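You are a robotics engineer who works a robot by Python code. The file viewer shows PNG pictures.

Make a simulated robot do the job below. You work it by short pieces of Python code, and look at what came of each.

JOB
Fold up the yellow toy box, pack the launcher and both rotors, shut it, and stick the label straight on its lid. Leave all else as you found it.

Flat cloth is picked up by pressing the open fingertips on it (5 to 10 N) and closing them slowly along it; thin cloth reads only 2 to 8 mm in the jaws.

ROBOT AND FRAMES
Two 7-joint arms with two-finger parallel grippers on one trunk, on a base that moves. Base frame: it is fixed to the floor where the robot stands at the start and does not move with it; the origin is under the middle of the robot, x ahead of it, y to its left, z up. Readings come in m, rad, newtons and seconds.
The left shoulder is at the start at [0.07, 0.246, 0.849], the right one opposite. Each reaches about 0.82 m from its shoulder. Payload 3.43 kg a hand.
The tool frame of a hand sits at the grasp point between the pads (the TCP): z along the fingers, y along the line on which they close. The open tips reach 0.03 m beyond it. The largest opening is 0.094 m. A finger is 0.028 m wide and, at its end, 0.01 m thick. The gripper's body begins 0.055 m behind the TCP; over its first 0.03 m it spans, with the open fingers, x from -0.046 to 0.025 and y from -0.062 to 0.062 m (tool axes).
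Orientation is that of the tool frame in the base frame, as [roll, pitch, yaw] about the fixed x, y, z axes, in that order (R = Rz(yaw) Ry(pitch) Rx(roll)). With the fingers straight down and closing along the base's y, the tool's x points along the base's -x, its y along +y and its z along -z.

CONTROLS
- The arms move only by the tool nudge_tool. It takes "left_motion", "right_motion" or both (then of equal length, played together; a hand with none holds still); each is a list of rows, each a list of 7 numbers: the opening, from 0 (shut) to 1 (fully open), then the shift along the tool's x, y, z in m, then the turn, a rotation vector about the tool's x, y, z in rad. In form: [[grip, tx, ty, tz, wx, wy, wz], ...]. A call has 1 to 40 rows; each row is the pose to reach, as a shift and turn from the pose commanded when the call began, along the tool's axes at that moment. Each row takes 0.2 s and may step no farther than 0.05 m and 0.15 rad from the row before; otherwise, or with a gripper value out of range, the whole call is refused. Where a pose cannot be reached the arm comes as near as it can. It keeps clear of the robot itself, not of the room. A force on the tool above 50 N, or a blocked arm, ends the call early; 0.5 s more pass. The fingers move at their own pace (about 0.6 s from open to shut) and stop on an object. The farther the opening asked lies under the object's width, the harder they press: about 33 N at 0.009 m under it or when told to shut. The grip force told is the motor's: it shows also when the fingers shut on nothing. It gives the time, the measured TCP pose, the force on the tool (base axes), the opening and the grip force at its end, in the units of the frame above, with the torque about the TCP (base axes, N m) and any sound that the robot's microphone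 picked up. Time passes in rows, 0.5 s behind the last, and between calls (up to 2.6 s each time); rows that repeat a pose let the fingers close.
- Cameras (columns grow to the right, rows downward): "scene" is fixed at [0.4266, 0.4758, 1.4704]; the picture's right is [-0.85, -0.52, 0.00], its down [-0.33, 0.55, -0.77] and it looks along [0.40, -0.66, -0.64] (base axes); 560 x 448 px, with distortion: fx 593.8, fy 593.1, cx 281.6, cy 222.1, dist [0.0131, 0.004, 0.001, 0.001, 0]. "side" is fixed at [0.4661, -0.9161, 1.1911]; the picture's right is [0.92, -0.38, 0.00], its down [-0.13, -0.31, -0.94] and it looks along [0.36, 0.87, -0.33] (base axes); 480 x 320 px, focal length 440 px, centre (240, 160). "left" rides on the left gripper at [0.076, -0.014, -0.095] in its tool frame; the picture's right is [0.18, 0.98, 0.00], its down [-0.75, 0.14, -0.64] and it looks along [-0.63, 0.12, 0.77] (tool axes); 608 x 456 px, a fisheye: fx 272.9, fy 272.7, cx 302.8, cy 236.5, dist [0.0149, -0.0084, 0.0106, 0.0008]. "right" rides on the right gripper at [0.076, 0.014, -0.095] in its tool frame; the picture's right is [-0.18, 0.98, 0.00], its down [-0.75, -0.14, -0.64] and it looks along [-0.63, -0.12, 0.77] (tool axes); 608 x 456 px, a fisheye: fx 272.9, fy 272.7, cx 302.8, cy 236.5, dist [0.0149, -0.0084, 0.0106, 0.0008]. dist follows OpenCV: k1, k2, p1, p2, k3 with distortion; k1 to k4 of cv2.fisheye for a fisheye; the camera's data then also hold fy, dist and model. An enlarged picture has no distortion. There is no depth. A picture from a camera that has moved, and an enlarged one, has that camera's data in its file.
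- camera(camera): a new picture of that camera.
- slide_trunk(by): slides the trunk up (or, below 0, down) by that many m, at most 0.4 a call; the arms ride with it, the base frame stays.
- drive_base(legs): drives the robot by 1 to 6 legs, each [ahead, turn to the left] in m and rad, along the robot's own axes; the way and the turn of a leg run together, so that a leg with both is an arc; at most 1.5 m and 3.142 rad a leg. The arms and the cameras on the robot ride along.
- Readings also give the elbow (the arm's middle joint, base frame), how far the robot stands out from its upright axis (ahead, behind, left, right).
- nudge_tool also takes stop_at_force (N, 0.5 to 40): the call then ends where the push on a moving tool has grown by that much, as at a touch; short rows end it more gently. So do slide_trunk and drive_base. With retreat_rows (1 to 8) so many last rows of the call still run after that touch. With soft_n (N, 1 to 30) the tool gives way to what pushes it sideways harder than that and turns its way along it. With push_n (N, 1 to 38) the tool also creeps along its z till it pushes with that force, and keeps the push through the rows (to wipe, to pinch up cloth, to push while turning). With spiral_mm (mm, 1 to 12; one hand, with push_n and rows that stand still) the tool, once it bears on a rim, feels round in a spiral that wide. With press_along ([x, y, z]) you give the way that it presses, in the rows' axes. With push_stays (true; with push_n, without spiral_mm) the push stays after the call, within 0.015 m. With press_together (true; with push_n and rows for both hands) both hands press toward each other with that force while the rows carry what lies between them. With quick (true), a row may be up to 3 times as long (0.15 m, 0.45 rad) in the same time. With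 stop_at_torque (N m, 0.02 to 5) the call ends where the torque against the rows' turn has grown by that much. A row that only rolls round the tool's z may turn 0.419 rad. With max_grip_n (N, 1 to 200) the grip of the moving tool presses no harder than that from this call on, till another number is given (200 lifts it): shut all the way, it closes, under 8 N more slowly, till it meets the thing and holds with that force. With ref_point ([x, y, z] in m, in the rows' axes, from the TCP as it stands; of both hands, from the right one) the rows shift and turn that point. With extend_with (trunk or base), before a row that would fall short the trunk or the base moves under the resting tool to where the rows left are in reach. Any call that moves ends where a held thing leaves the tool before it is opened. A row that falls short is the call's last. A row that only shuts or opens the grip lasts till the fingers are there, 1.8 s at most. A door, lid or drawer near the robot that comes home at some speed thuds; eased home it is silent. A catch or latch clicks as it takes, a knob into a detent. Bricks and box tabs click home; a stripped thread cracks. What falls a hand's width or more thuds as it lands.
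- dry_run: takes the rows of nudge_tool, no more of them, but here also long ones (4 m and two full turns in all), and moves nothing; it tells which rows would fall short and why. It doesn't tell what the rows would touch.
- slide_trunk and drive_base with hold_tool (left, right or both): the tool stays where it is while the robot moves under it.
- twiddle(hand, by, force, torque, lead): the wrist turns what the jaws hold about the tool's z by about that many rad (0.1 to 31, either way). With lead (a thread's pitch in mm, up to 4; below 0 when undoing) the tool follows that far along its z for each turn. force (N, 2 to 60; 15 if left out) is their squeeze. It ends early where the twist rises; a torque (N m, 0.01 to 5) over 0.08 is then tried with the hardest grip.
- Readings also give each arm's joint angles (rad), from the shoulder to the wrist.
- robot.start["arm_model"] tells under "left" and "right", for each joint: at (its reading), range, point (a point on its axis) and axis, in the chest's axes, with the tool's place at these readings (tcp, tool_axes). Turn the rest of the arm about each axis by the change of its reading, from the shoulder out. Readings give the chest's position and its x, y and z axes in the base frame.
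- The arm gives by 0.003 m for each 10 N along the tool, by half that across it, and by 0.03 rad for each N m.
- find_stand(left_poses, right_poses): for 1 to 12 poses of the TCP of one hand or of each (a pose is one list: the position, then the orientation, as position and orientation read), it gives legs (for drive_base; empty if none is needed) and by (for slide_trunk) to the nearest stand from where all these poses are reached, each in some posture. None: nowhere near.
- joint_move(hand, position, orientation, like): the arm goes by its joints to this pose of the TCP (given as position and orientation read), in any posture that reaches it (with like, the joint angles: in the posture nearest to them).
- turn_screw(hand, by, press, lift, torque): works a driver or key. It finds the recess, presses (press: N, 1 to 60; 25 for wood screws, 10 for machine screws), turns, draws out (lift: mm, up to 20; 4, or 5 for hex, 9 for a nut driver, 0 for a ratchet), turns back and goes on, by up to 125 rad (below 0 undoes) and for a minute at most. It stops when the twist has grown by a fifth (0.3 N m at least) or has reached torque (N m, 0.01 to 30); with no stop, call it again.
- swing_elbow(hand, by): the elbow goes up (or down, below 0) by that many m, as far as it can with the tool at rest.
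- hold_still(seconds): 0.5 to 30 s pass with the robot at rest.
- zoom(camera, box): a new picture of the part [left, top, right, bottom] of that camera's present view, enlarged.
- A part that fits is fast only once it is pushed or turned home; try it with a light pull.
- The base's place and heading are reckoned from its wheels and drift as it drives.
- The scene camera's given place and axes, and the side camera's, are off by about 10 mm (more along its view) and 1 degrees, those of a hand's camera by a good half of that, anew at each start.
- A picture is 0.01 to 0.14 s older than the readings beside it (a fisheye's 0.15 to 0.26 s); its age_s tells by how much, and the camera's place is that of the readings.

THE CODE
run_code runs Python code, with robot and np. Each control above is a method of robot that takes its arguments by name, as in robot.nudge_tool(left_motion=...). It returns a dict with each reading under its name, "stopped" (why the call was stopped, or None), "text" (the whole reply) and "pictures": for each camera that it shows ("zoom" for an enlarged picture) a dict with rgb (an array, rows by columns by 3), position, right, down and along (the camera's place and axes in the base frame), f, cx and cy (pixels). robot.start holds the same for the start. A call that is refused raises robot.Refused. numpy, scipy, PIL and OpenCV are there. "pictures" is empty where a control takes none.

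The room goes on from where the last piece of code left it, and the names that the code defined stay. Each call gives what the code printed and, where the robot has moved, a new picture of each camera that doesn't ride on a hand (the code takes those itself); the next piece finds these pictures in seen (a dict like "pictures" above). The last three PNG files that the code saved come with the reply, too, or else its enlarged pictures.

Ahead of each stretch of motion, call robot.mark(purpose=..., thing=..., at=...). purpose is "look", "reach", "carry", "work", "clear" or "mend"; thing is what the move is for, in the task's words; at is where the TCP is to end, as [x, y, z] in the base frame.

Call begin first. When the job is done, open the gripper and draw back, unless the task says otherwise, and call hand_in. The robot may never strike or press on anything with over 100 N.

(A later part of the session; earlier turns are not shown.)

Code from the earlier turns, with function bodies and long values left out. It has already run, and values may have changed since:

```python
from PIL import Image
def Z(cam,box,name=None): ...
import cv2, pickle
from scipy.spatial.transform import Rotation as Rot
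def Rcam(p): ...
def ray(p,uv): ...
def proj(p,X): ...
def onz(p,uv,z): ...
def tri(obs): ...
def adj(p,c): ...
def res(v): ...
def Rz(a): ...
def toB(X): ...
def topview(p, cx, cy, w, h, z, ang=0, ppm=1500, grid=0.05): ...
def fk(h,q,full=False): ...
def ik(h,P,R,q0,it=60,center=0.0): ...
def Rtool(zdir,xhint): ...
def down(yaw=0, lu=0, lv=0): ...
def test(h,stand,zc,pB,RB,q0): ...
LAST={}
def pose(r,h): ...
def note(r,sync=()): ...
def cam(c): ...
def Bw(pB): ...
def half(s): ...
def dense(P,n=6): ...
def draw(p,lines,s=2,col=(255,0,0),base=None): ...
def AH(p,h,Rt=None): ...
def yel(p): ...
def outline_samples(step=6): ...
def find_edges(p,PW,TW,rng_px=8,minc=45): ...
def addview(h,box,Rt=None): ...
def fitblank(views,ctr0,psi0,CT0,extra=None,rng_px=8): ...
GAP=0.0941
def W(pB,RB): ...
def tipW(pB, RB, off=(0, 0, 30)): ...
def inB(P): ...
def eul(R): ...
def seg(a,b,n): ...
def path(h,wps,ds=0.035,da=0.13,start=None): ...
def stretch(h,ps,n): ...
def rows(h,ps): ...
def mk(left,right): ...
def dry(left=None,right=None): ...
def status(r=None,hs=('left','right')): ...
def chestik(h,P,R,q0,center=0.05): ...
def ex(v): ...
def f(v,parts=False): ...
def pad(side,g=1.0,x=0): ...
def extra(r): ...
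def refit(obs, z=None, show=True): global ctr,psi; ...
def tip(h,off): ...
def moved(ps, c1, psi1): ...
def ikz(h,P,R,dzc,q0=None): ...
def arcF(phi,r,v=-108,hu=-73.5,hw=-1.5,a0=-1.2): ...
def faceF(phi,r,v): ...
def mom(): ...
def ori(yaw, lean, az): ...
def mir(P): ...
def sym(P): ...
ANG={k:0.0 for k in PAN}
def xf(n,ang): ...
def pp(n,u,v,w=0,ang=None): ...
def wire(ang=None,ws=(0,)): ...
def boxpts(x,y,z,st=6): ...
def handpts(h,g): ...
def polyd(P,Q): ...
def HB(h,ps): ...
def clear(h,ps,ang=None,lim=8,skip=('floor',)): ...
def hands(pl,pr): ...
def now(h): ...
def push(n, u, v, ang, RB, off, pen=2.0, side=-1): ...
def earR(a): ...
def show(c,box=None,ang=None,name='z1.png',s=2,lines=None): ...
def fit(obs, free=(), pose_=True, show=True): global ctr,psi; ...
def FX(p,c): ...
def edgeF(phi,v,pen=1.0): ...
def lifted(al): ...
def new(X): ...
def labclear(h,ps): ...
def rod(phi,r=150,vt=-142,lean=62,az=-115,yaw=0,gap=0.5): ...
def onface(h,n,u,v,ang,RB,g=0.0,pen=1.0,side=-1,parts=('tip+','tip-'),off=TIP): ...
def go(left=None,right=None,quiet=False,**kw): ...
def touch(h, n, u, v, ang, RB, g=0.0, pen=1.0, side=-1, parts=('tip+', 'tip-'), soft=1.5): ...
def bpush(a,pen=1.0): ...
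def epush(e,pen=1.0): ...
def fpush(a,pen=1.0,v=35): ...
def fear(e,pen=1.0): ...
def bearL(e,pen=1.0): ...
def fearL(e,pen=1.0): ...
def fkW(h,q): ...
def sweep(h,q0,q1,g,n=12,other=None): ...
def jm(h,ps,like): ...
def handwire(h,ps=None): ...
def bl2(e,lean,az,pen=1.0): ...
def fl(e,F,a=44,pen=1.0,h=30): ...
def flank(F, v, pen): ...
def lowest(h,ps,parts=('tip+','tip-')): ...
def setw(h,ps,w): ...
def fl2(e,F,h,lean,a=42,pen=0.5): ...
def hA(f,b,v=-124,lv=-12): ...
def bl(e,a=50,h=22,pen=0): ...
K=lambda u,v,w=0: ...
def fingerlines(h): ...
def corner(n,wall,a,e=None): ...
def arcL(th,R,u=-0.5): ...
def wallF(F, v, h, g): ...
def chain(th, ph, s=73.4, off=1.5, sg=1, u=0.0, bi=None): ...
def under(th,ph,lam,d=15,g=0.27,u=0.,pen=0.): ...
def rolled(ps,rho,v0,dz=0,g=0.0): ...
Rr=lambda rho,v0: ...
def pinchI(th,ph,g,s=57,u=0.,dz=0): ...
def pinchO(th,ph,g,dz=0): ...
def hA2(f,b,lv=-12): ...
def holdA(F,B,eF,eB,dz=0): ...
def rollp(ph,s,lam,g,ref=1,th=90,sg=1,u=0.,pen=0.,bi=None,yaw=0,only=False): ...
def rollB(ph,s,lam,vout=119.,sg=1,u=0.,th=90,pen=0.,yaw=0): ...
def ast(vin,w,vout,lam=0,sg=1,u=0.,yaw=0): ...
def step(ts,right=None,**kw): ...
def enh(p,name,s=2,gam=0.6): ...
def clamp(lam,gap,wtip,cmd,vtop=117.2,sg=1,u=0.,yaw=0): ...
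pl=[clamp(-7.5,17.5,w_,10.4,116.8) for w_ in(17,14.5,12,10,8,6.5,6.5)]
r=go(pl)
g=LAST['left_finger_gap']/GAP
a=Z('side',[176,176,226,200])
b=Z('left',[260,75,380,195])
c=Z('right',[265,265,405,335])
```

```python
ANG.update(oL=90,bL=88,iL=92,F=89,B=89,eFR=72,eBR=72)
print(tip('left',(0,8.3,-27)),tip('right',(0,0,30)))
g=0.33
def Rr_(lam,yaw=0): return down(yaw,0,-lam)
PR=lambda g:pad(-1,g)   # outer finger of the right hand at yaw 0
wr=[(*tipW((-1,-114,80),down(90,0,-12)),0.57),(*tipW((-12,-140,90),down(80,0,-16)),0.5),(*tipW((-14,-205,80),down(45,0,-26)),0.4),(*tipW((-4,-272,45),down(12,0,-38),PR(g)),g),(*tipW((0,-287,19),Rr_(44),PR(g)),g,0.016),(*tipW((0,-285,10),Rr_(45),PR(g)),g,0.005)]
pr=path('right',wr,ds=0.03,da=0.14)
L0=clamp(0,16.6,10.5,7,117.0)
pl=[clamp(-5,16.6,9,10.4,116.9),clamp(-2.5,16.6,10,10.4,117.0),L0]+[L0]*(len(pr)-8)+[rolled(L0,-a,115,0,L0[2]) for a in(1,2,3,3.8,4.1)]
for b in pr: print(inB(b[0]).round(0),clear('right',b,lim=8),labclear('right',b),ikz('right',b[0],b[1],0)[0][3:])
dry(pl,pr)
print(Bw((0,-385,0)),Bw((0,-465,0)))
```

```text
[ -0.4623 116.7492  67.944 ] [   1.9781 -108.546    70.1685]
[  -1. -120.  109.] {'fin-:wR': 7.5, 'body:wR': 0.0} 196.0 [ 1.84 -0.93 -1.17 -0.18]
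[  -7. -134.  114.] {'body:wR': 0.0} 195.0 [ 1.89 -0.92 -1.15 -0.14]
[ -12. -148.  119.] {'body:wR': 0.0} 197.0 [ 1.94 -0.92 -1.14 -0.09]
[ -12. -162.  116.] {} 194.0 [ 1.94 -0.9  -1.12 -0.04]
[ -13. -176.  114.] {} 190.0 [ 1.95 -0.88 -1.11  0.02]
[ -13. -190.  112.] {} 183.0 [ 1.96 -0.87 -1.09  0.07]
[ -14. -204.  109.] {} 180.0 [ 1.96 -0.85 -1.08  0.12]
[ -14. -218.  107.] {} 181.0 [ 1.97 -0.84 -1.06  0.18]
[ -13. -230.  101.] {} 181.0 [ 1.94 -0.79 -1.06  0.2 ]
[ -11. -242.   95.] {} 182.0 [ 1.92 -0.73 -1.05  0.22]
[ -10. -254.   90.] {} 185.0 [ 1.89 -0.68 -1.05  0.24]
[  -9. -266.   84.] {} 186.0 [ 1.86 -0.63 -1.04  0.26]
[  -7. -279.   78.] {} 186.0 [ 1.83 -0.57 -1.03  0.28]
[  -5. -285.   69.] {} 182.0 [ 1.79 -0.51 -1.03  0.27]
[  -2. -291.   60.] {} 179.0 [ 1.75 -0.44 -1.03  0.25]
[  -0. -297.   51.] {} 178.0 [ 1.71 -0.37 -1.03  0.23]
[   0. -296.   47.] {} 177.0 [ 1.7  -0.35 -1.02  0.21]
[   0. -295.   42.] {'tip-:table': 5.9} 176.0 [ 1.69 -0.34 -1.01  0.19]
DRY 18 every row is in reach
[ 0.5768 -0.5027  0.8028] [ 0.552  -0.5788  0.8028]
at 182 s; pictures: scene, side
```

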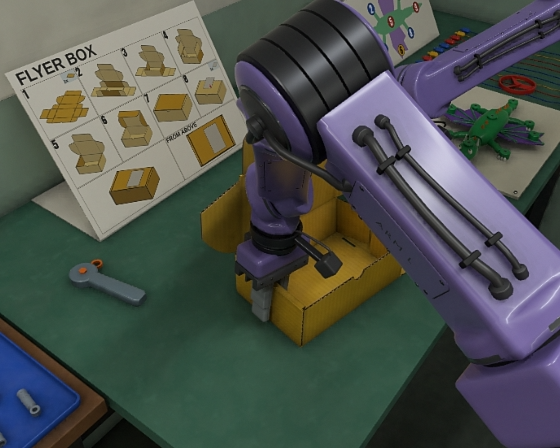

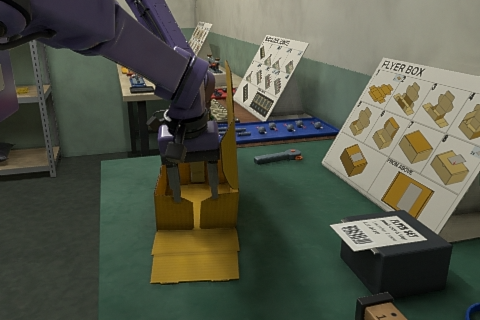

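```python
L0=clamp(0,16.6,11,7,116.6)
pl=[clamp(-5,16.6,9,10.4,116.9),clamp(-2.5,16.6,10,10.4,116.7),L0]+[L0]*(len(pr)-8)+[rolled(L0,-a,115,0,L0[2]) for a in(1,2,3,3.8,4.1)]
robot.mark(purpose='reach',thing='right side panel of the yellow toy box, from below',at=pr[-1][0].tolist())
r=go(pl,pr)
print(tip('right',PR(g)),tip('right',pad(1,g)))
ls=[Rr(-4.1,115)(L) for L in wire()]
p3=show('right',name='z1.png',lines=ls); p4=show('left',name='z3.png',lines=ls); p2=show('side',[91,135,291,311],name='z2.png',lines=ls)
```

```text
>> None | stops so far: 1, the hardest at 54 N
 l tcp [  1.5 111.9  40.3] err [ 1.5  0.4 -1.1] 0.009 F [-0.5  2.2  7.2] T [ 0.17 -0.11  0.04] gap 0.013 19.9 q [ 2.1  0.2  0.5  1.7 -0.6 -0.7  0.9]
 r tcp [  -0.7 -295.2   39.8] err [-0.7  0.1 -2.4] 0.004 F [0.5 0.8 0.1] T [ 0.   -0.01 -0.02] gap 0.031 0.1 q [ 1.8  1.2  0.8  1.7 -0.3 -1.   0.2]
[  -0.7589 -285.0695    7.5692] [  -0.8003 -263.0284   29.4433]
at 186 s; pictures: scene, side, z1.png, z3.png, z2.png
```

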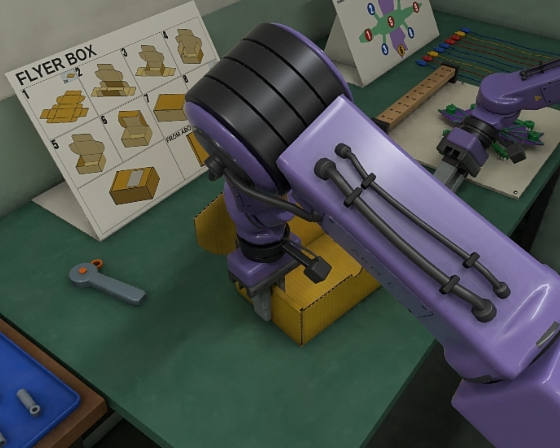

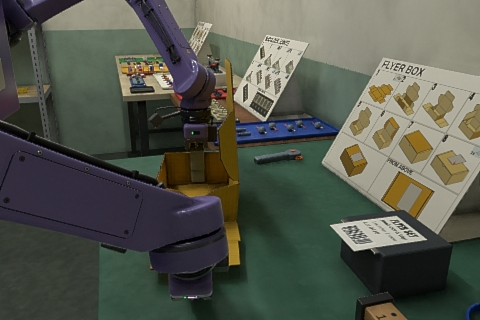

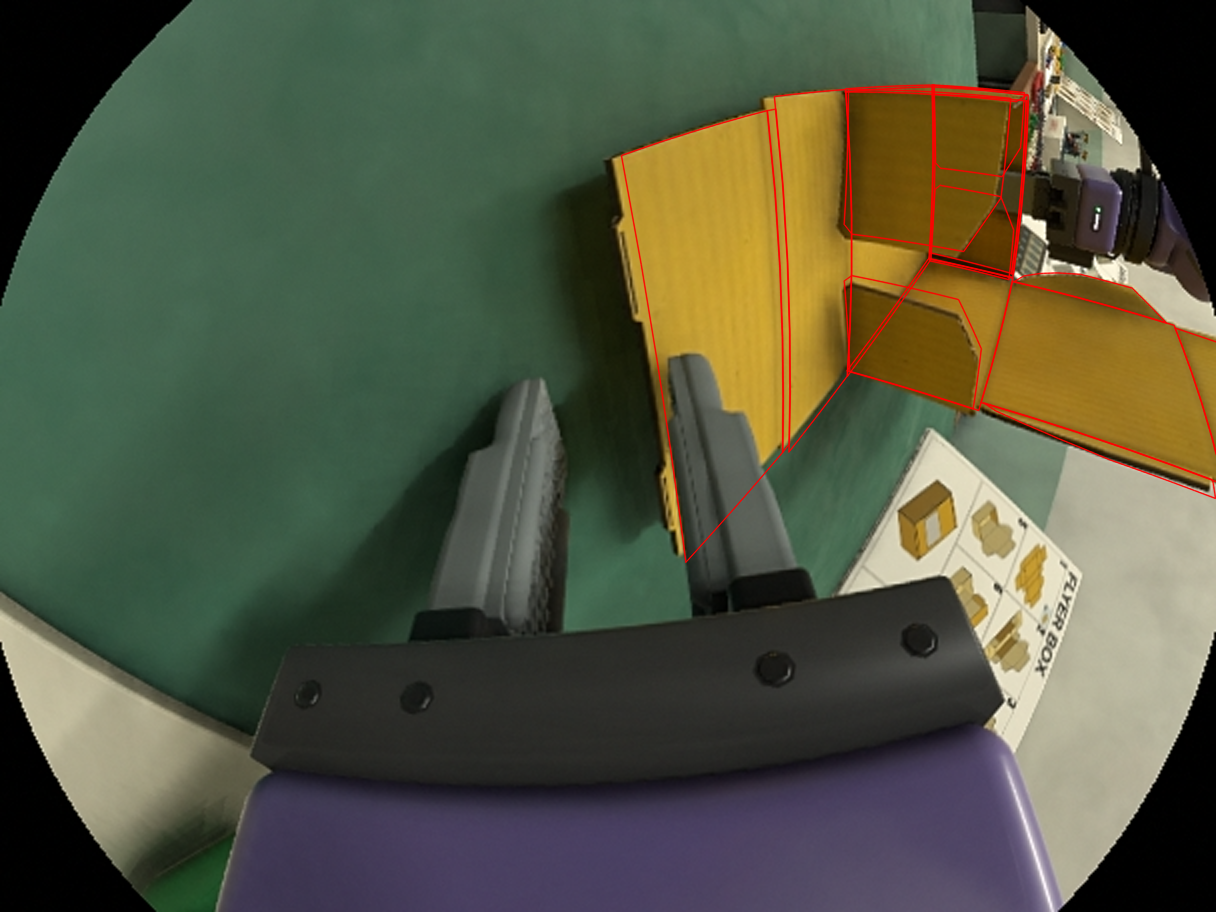

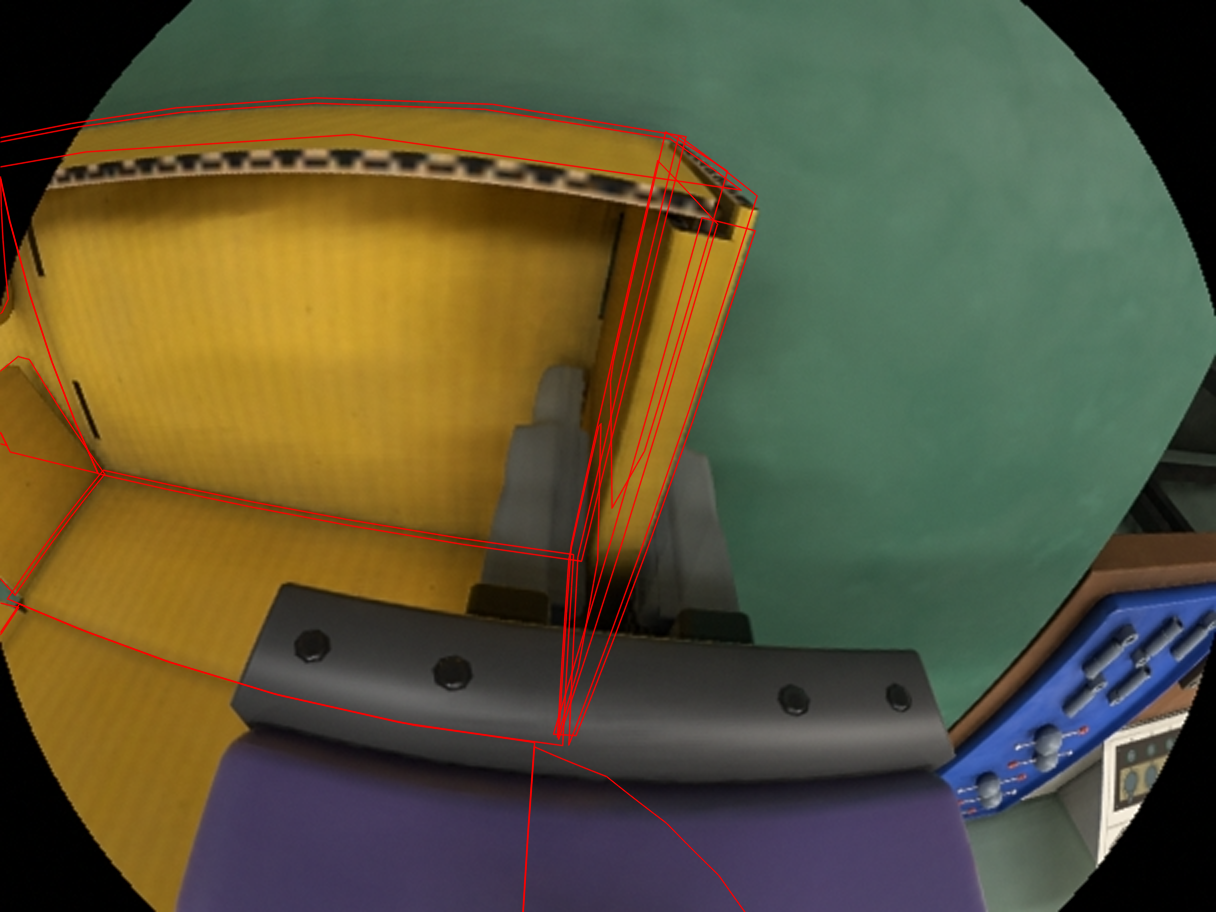

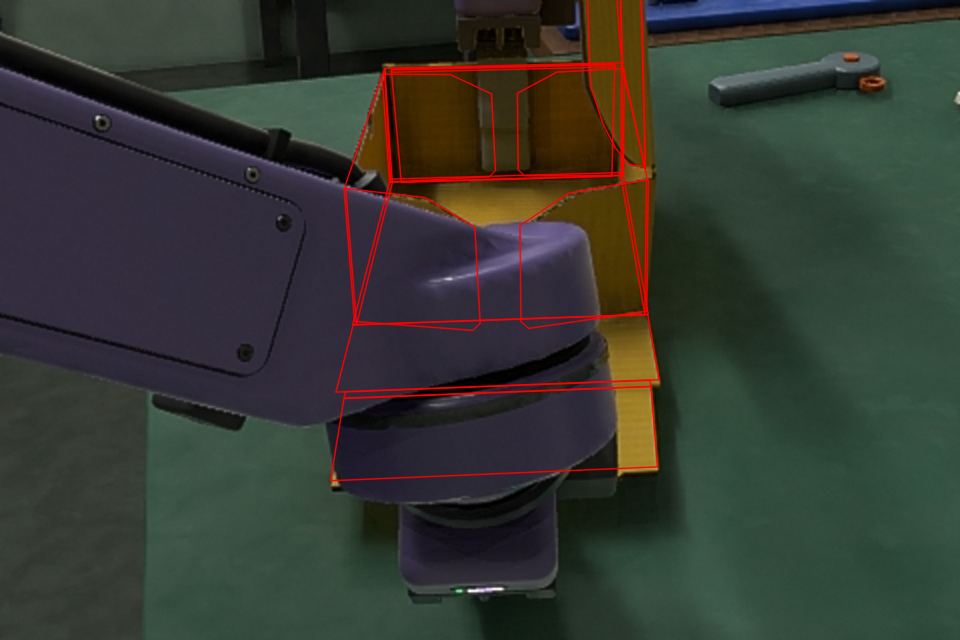

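```python
a=Z('side',[176,176,226,200]); enh(a,'z1.png')
b=Z('left',[280,85,400,205]); enh(b,'z2.png',1)
c=Z('scene',[280,285,340,355]); enh(c,'z3.png',2,1)
```

```text
at 186 s; pictures: z1.png, z2.png, z3.png
```

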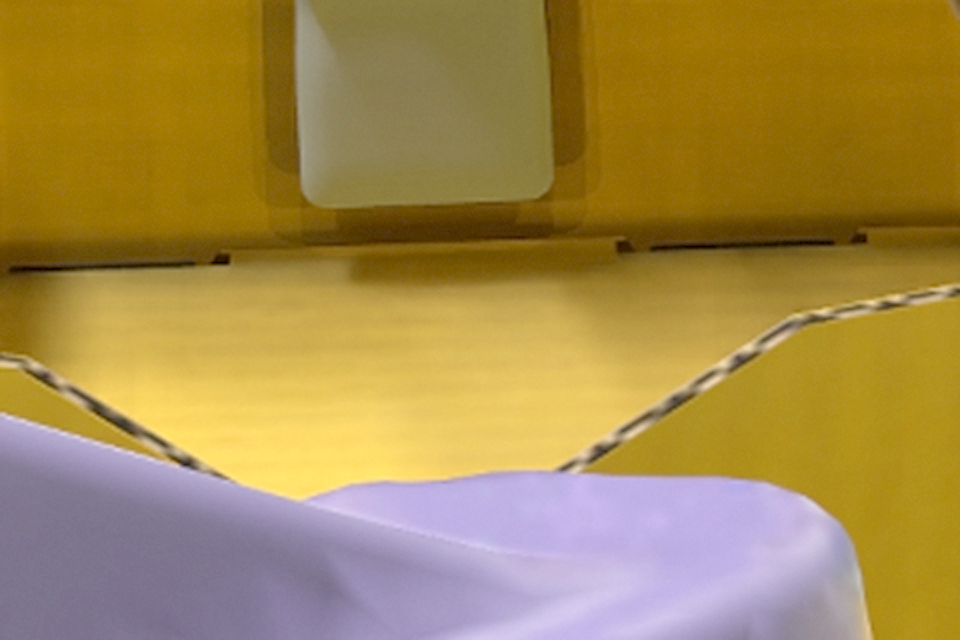

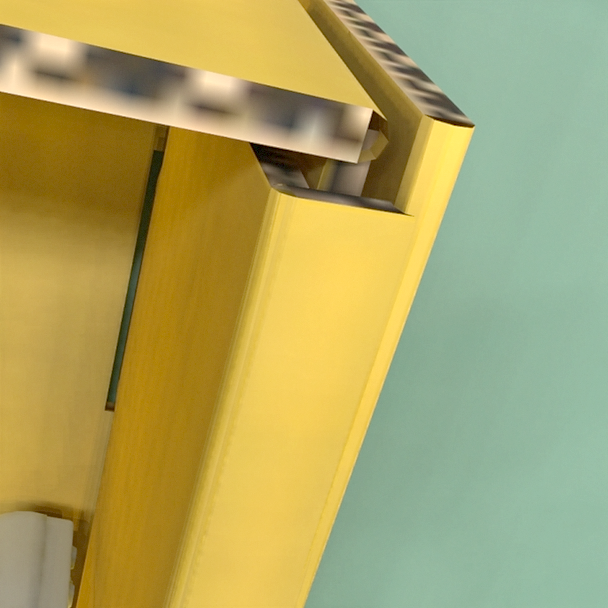

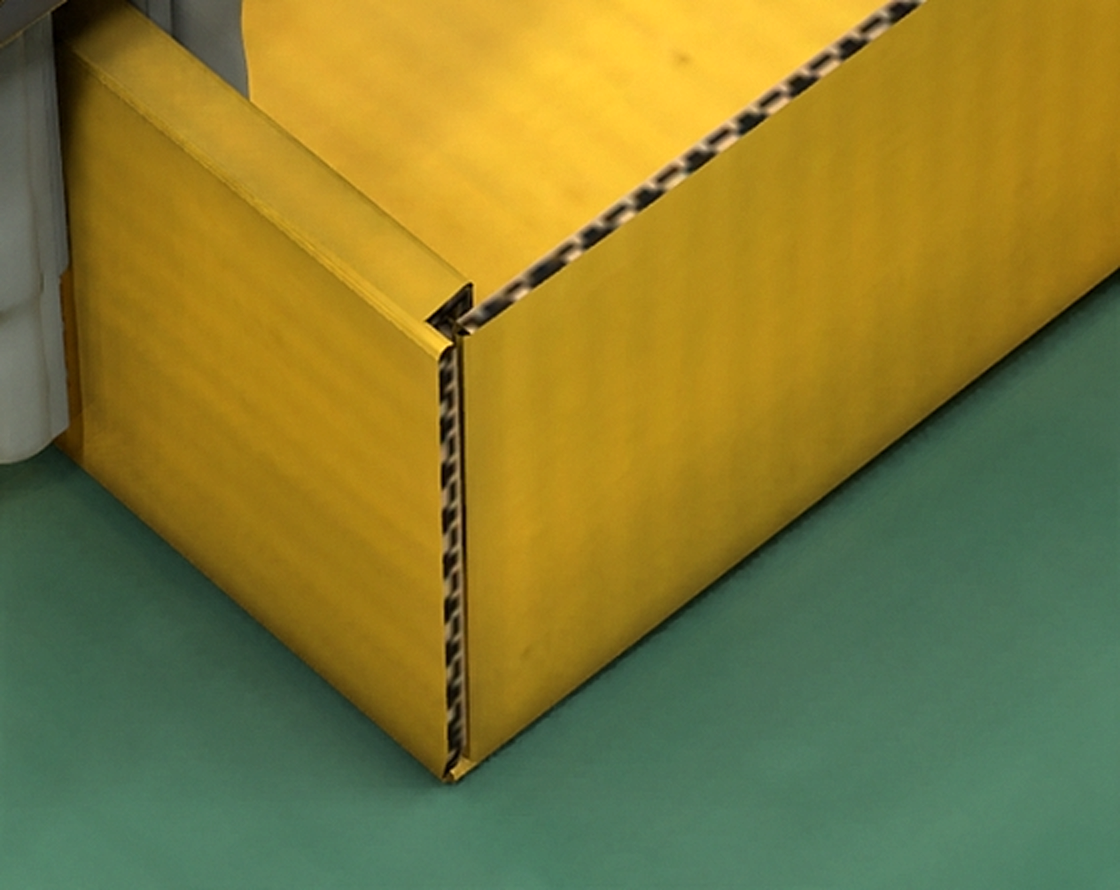

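```python
g=0.33
pr=[(*tipW(p,Rr_(45),PR(g)),g) for p in((0,-272,11),(0,-261,10.5),(0,-254.5,10),(0,-254,10),(0,-254,10),(0,-254,10),(0,-254,10))]
pl=[rolled(L0,-a,115,0,L0[2]) for a in(4.1,4.1,3.5,2.3,1.1,0,-0.3)]
robot.mark(purpose='work',thing='yellow toy box: raise the right side panel from below',at=pr[-1][0].tolist())
r=go(pl,pr)
print(tip('right',PR(g)))
ANG['oR']=6; ANG['bR']=3
p3=show('right',name='z1.png'); p4=show('left',name='z3.png'); p1=show('scene',[330,130,500,290],name='z2.png')
```

```text
>> None | stops so far: 1, the hardest at 54 N
 l tcp [  1.6 109.6  40.1] err [ 1.6  1.5 -0.9] 0.013 F [0.8 2.6 6.6] T [ 0.08 -0.18  0.04] gap 0.013 20.0 q [ 2.2  0.1  0.5  1.7 -0.6 -0.8  1. ]
 r tcp [   0.7 -264.3   38.9] err [ 0.7 -0.1 -3.3] 0.004 F [-0.3 -0.5 -0.2] T [ 0.01 -0.02 -0.01] gap 0.031 0.2 q [ 1.8  1.2  0.8  1.7 -0.3 -0.9  0.2]
[   0.6365 -254.2138    6.6692]
at 188 s; pictures: scene, side, z1.png, z3.png, z2.png
```

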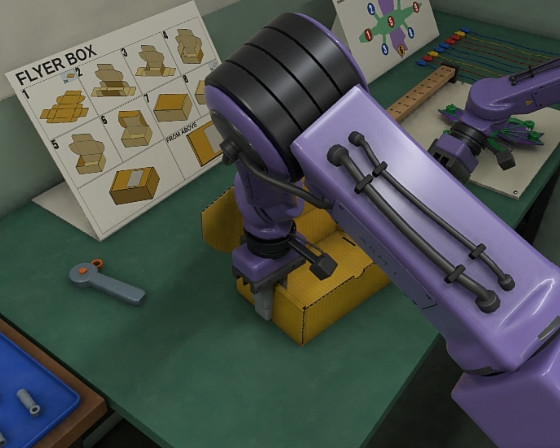

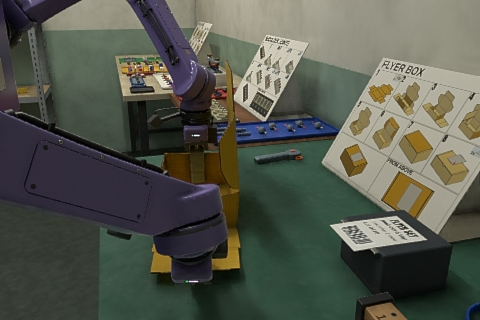

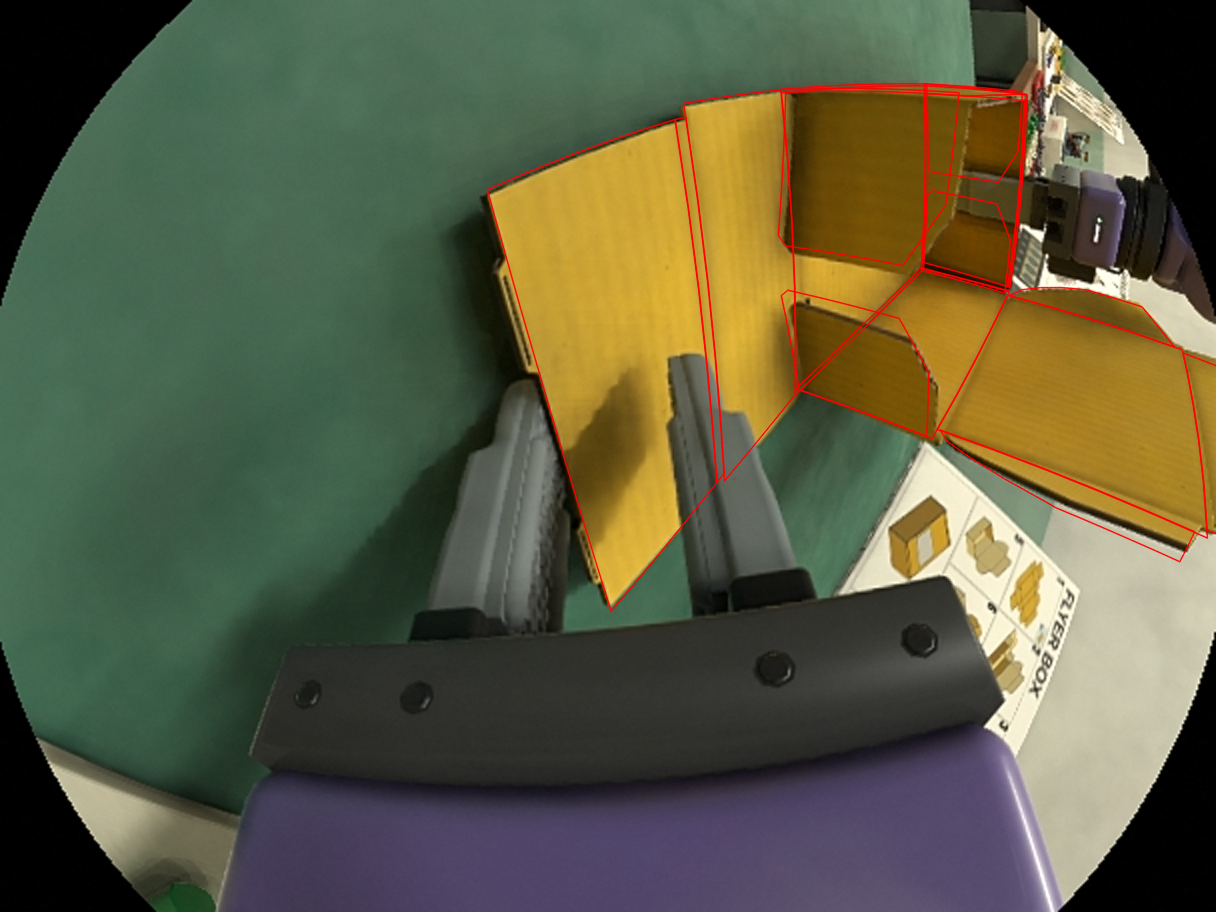

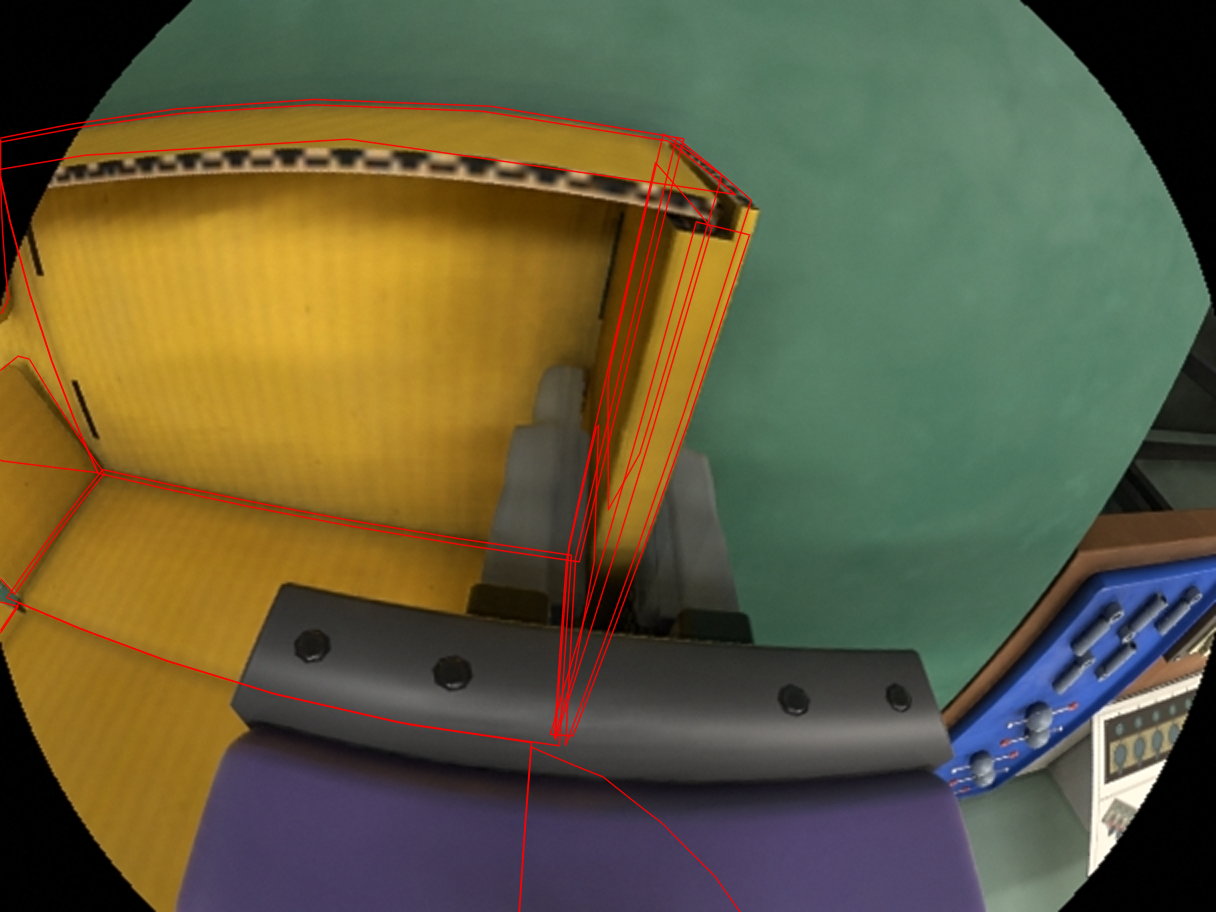

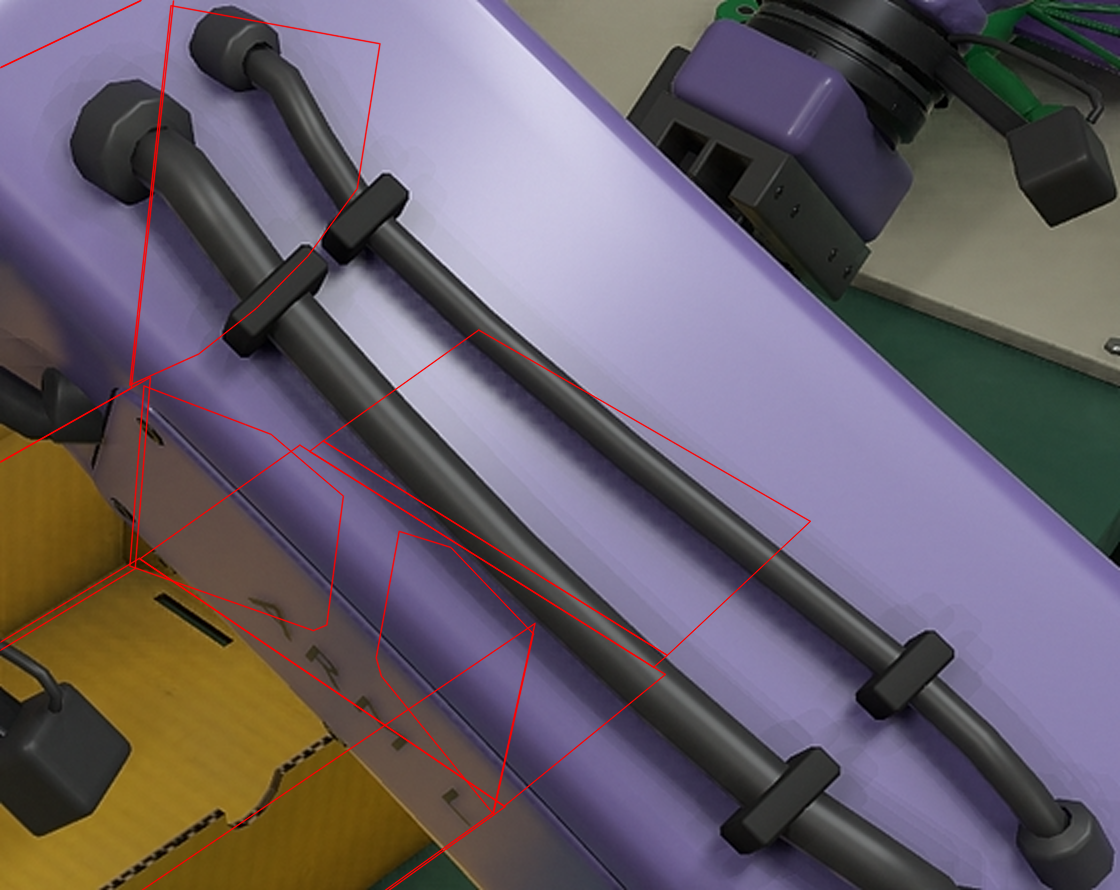

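```python
def hL(f,b,lv=16):
    f=np.array(f,float);b=np.array(b,float); d=b-f; g=(np.linalg.norm(d)-10)/(GAP*1000)
    R=Rz(np.arctan2(d[1],d[0]))@Rot.from_rotvec([0,-np.arctan2(d[2],np.hypot(d[0],d[1])),0]).as_matrix()@down(-90,0,lv)
    return (*tipW((f+b)/2,R),float(min(1,g)))
ANG['B']=87.5
wl=[(*tipW((1,109,12),down(0)),0.3),(*tipW((1,109,14),down(0)),0.34),(*tipW((0,109,60),down(0)),0.34),(*tipW((-3,105,92),down(-6,0,1)),0.36),(*tipW((-10,10,104),down(-50,0,9)),0.5),(*tipW((-4,-95,95),down(-86,0,15)),0.64),hL((-35,-121,84),(36,-121,85))+(0.012,),hL((-35,-122,79),(36,-122,80))+(0.003,)]
pl=path('left',wl,ds=0.032,da=0.145)
for a in pl: print(inB(a[0]).round(0),round(a[2],2),clear('left',a,lim=6),hands(a,now('right')),ikz('left',a[0],a[1],0)[0][3:])
dry(pl)
```

```text
[  1. 109.  42.] 0.3 {} 284.8 [ 1.71 -0.65 -0.84  1.02]
[  1. 109.  44.] 0.34 {} 285.2 [ 1.71 -0.65 -0.84  1.03]
[  1. 109.  67.] 0.34 {} 291.2 [ 1.73 -0.62 -0.89  1.03]
[ -0. 109.  90.] 0.34 {} 298.8 [ 1.75 -0.59 -0.94  1.04]
[ -2. 107. 106.] 0.35 {} 303.0 [ 1.77 -0.58 -0.98  1.  ]
[ -3. 106. 122.] 0.36 {} 307.2 [ 1.78 -0.56 -1.02  0.96]
[ -4.  90. 124.] 0.38 {} 290.0 [ 1.78 -0.59 -1.03  0.87]
[ -5.  75. 126.] 0.41 {} 273.5 [ 1.78 -0.61 -1.03  0.78]
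[ -7.  60. 128.] 0.43 {} 257.9 [ 1.77 -0.63 -1.04  0.69]
[ -8.  45. 130.] 0.45 {} 243.0 [ 1.76 -0.64 -1.05  0.59]
[ -9.  30. 132.] 0.48 {} 229.2 [ 1.74 -0.65 -1.06  0.49]
[-10.  15. 134.] 0.5 {} 216.5 [ 1.73 -0.66 -1.08  0.39]
[ -9.  -6. 132.] 0.53 {} 198.2 [ 1.7  -0.68 -1.08  0.3 ]
[ -8. -26. 130.] 0.56 {} 180.8 [ 1.66 -0.71 -1.08  0.21]
[ -6. -46. 128.] 0.58 {} 164.3 [ 1.62 -0.72 -1.08  0.11]
[ -5. -67. 126.] 0.61 {} 148.6 [ 1.57 -0.74 -1.09  0.  ]
[ -4. -87. 124.] 0.64 {} 132.5 [ 1.52 -0.76 -1.11 -0.11]
[ -3. -96. 120.] 0.64 {} 123.7 [ 1.5  -0.77 -1.1  -0.12]
[  -1. -104.  117.] 0.65 {} 114.8 [ 1.48 -0.79 -1.1  -0.14]
[   0. -113.  113.] 0.65 {} 106.0 [ 1.45 -0.8  -1.09 -0.16]
[   0. -113.  111.] 0.65 {} 104.4 [ 1.45 -0.81 -1.09 -0.16]
[   0. -114.  108.] 0.65 {} 102.8 [ 1.44 -0.81 -1.09 -0.16]
DRY 22 every row is in reach
at 188 s; pictures: scene, side
```

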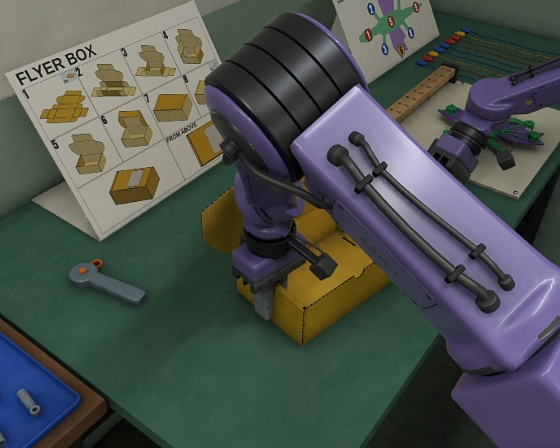

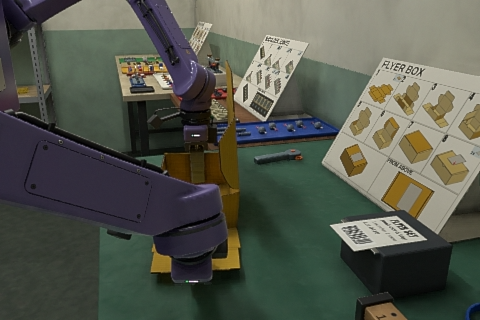

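```python
robot.mark(purpose='clear',thing='yellow toy box: let go of the finished left wall',at=pl[3][0].tolist())
r=go(pl[:2])
a=Z('side',[176,176,226,200]); enh(a,'z1.png')
b=Z('left',[270,85,390,205]); enh(b,'z2.png',1)
p3=show('right',name='z3.png')
```

```text
>> None | stops so far: 1, the hardest at 54 N
 l tcp [ -0.8 109.1  39.6] err [-1.8  0.1 -4.4] 0.01 F [ 0.3 -0.  -0.1] T [0.01 0.03 0.01] gap 0.0322 0.0 q [ 2.2  0.2  0.5  1.7 -0.6 -0.8  1. ]
 r tcp [   1.3 -264.6   38.5] err [ 1.3 -0.3 -3.7] 0.004 F [-0.4 -0.5 -0.4] T [ 0.02 -0.03  0.01] gap 0.031 0.9 q [ 1.8  1.2  0.8  1.7 -0.3 -0.9  0.2]
at 189 s; pictures: scene, side, z1.png, z2.png, z3.png
```

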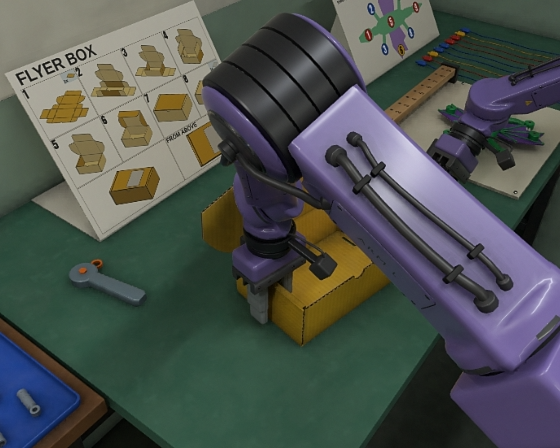

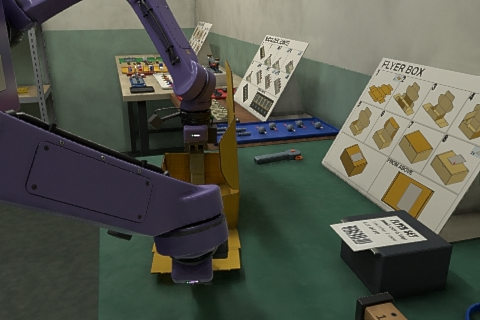

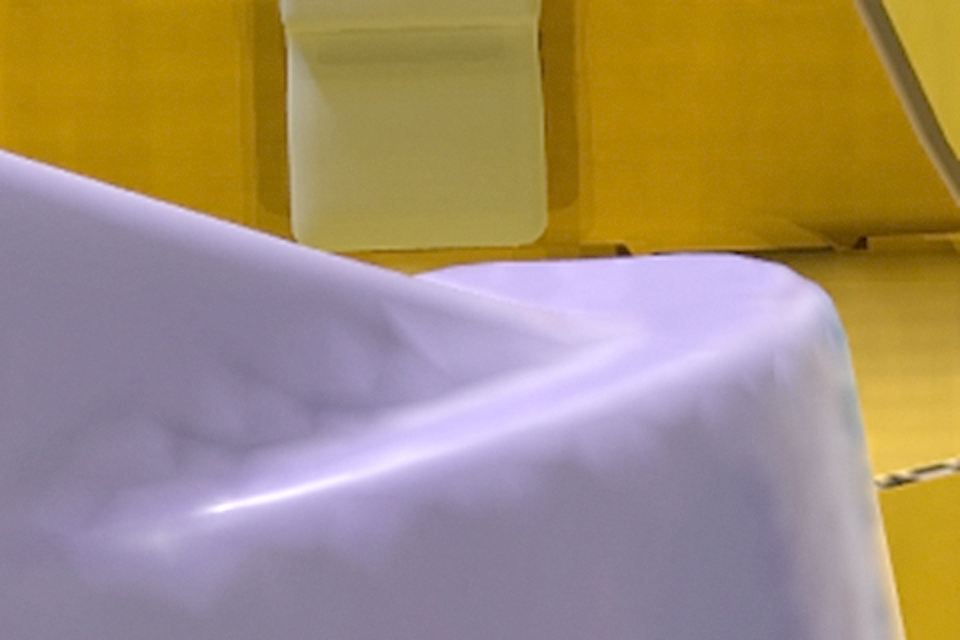

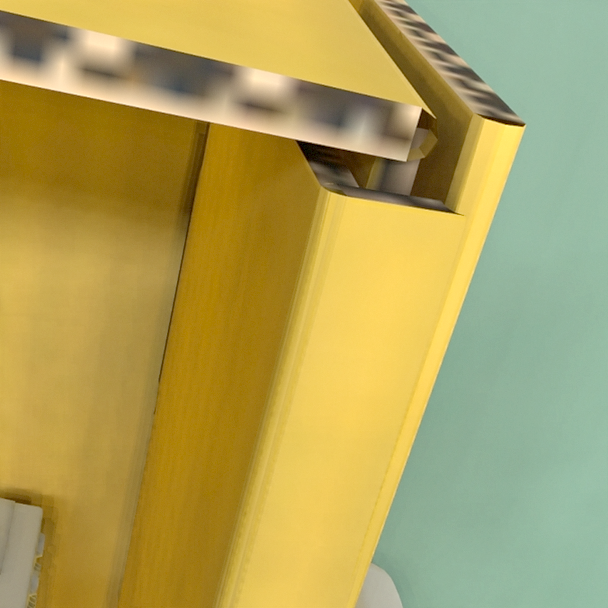

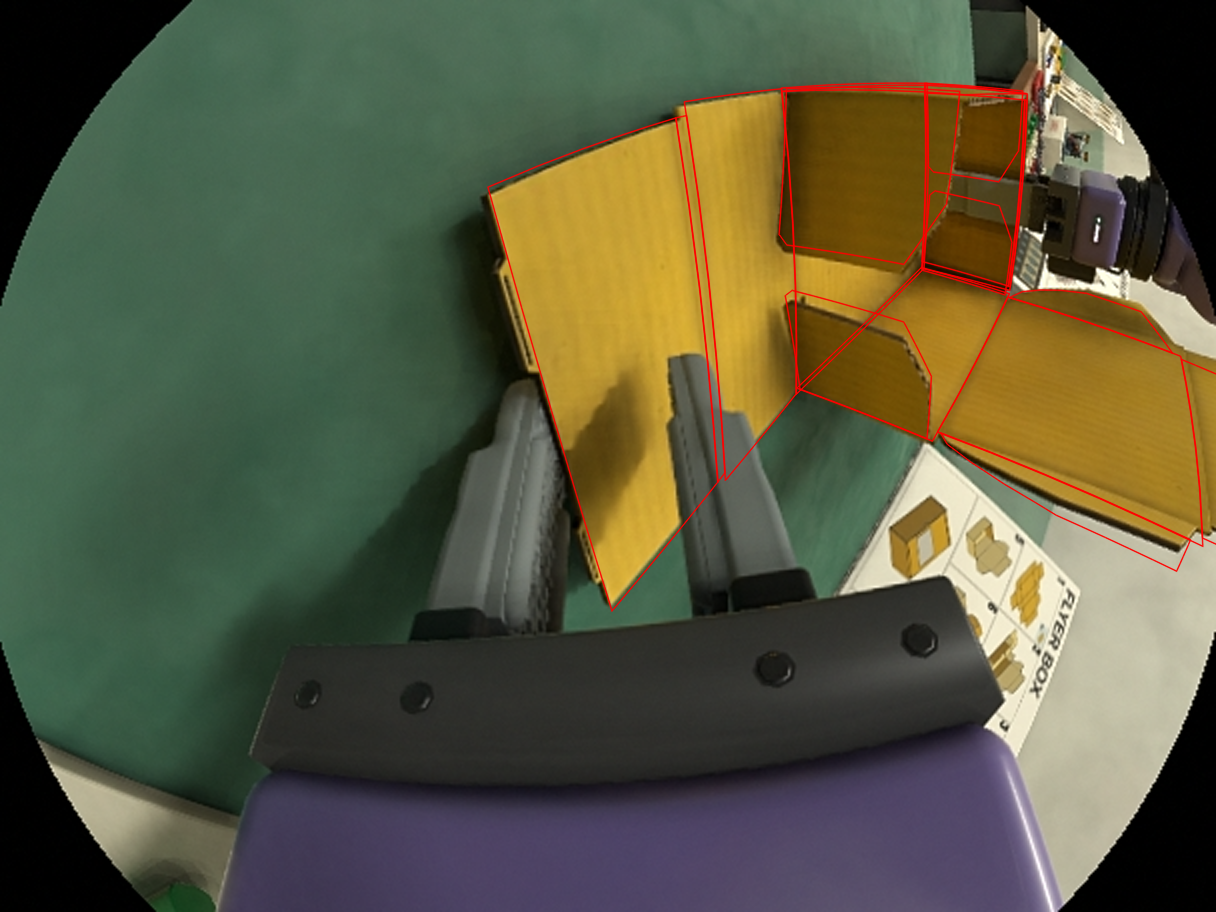

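```python
robot.mark(purpose='reach',thing='yellow toy box: right ears, to hold them in',at=pl[-1][0].tolist())
r=go(pl[2:])
print([tip('left',(0,y,30)).round(1) for y in(-35.5,35.5)])
p4=show('left',name='z3.png'); p3=show('right',[370,30,560,250],name='z1.png'); p1=show('scene',[200,170,460,378],name='z2.png')
```

```text
>> None | stops so far: 1, the hardest at 54 N
 l tcp [   0.2 -112.3  107.2] err [ 0.1  1.5 -1.1] 0.01 F [ 0.2 -0.8  0.2] T [-0.02  0.02  0.02] gap 0.0603 0.0 q [ 1.9  0.1  1.1  1.5 -0.8 -1.  -0.2]
 r tcp [   1.3 -264.6   38.4] err [ 1.3 -0.3 -3.8] 0.004 F [ 0.3 -0.4 -0.5] T [-0.   -0.02 -0.04] gap 0.031 0.1 q [ 1.8  1.2  0.8  1.7 -0.3 -0.9  0.2]
[array([ -34.9, -120.8,   77.9]), array([  36.1, -120.8,   79. ])]
at 194 s; pictures: scene, side, z3.png, z1.png, z2.png
```

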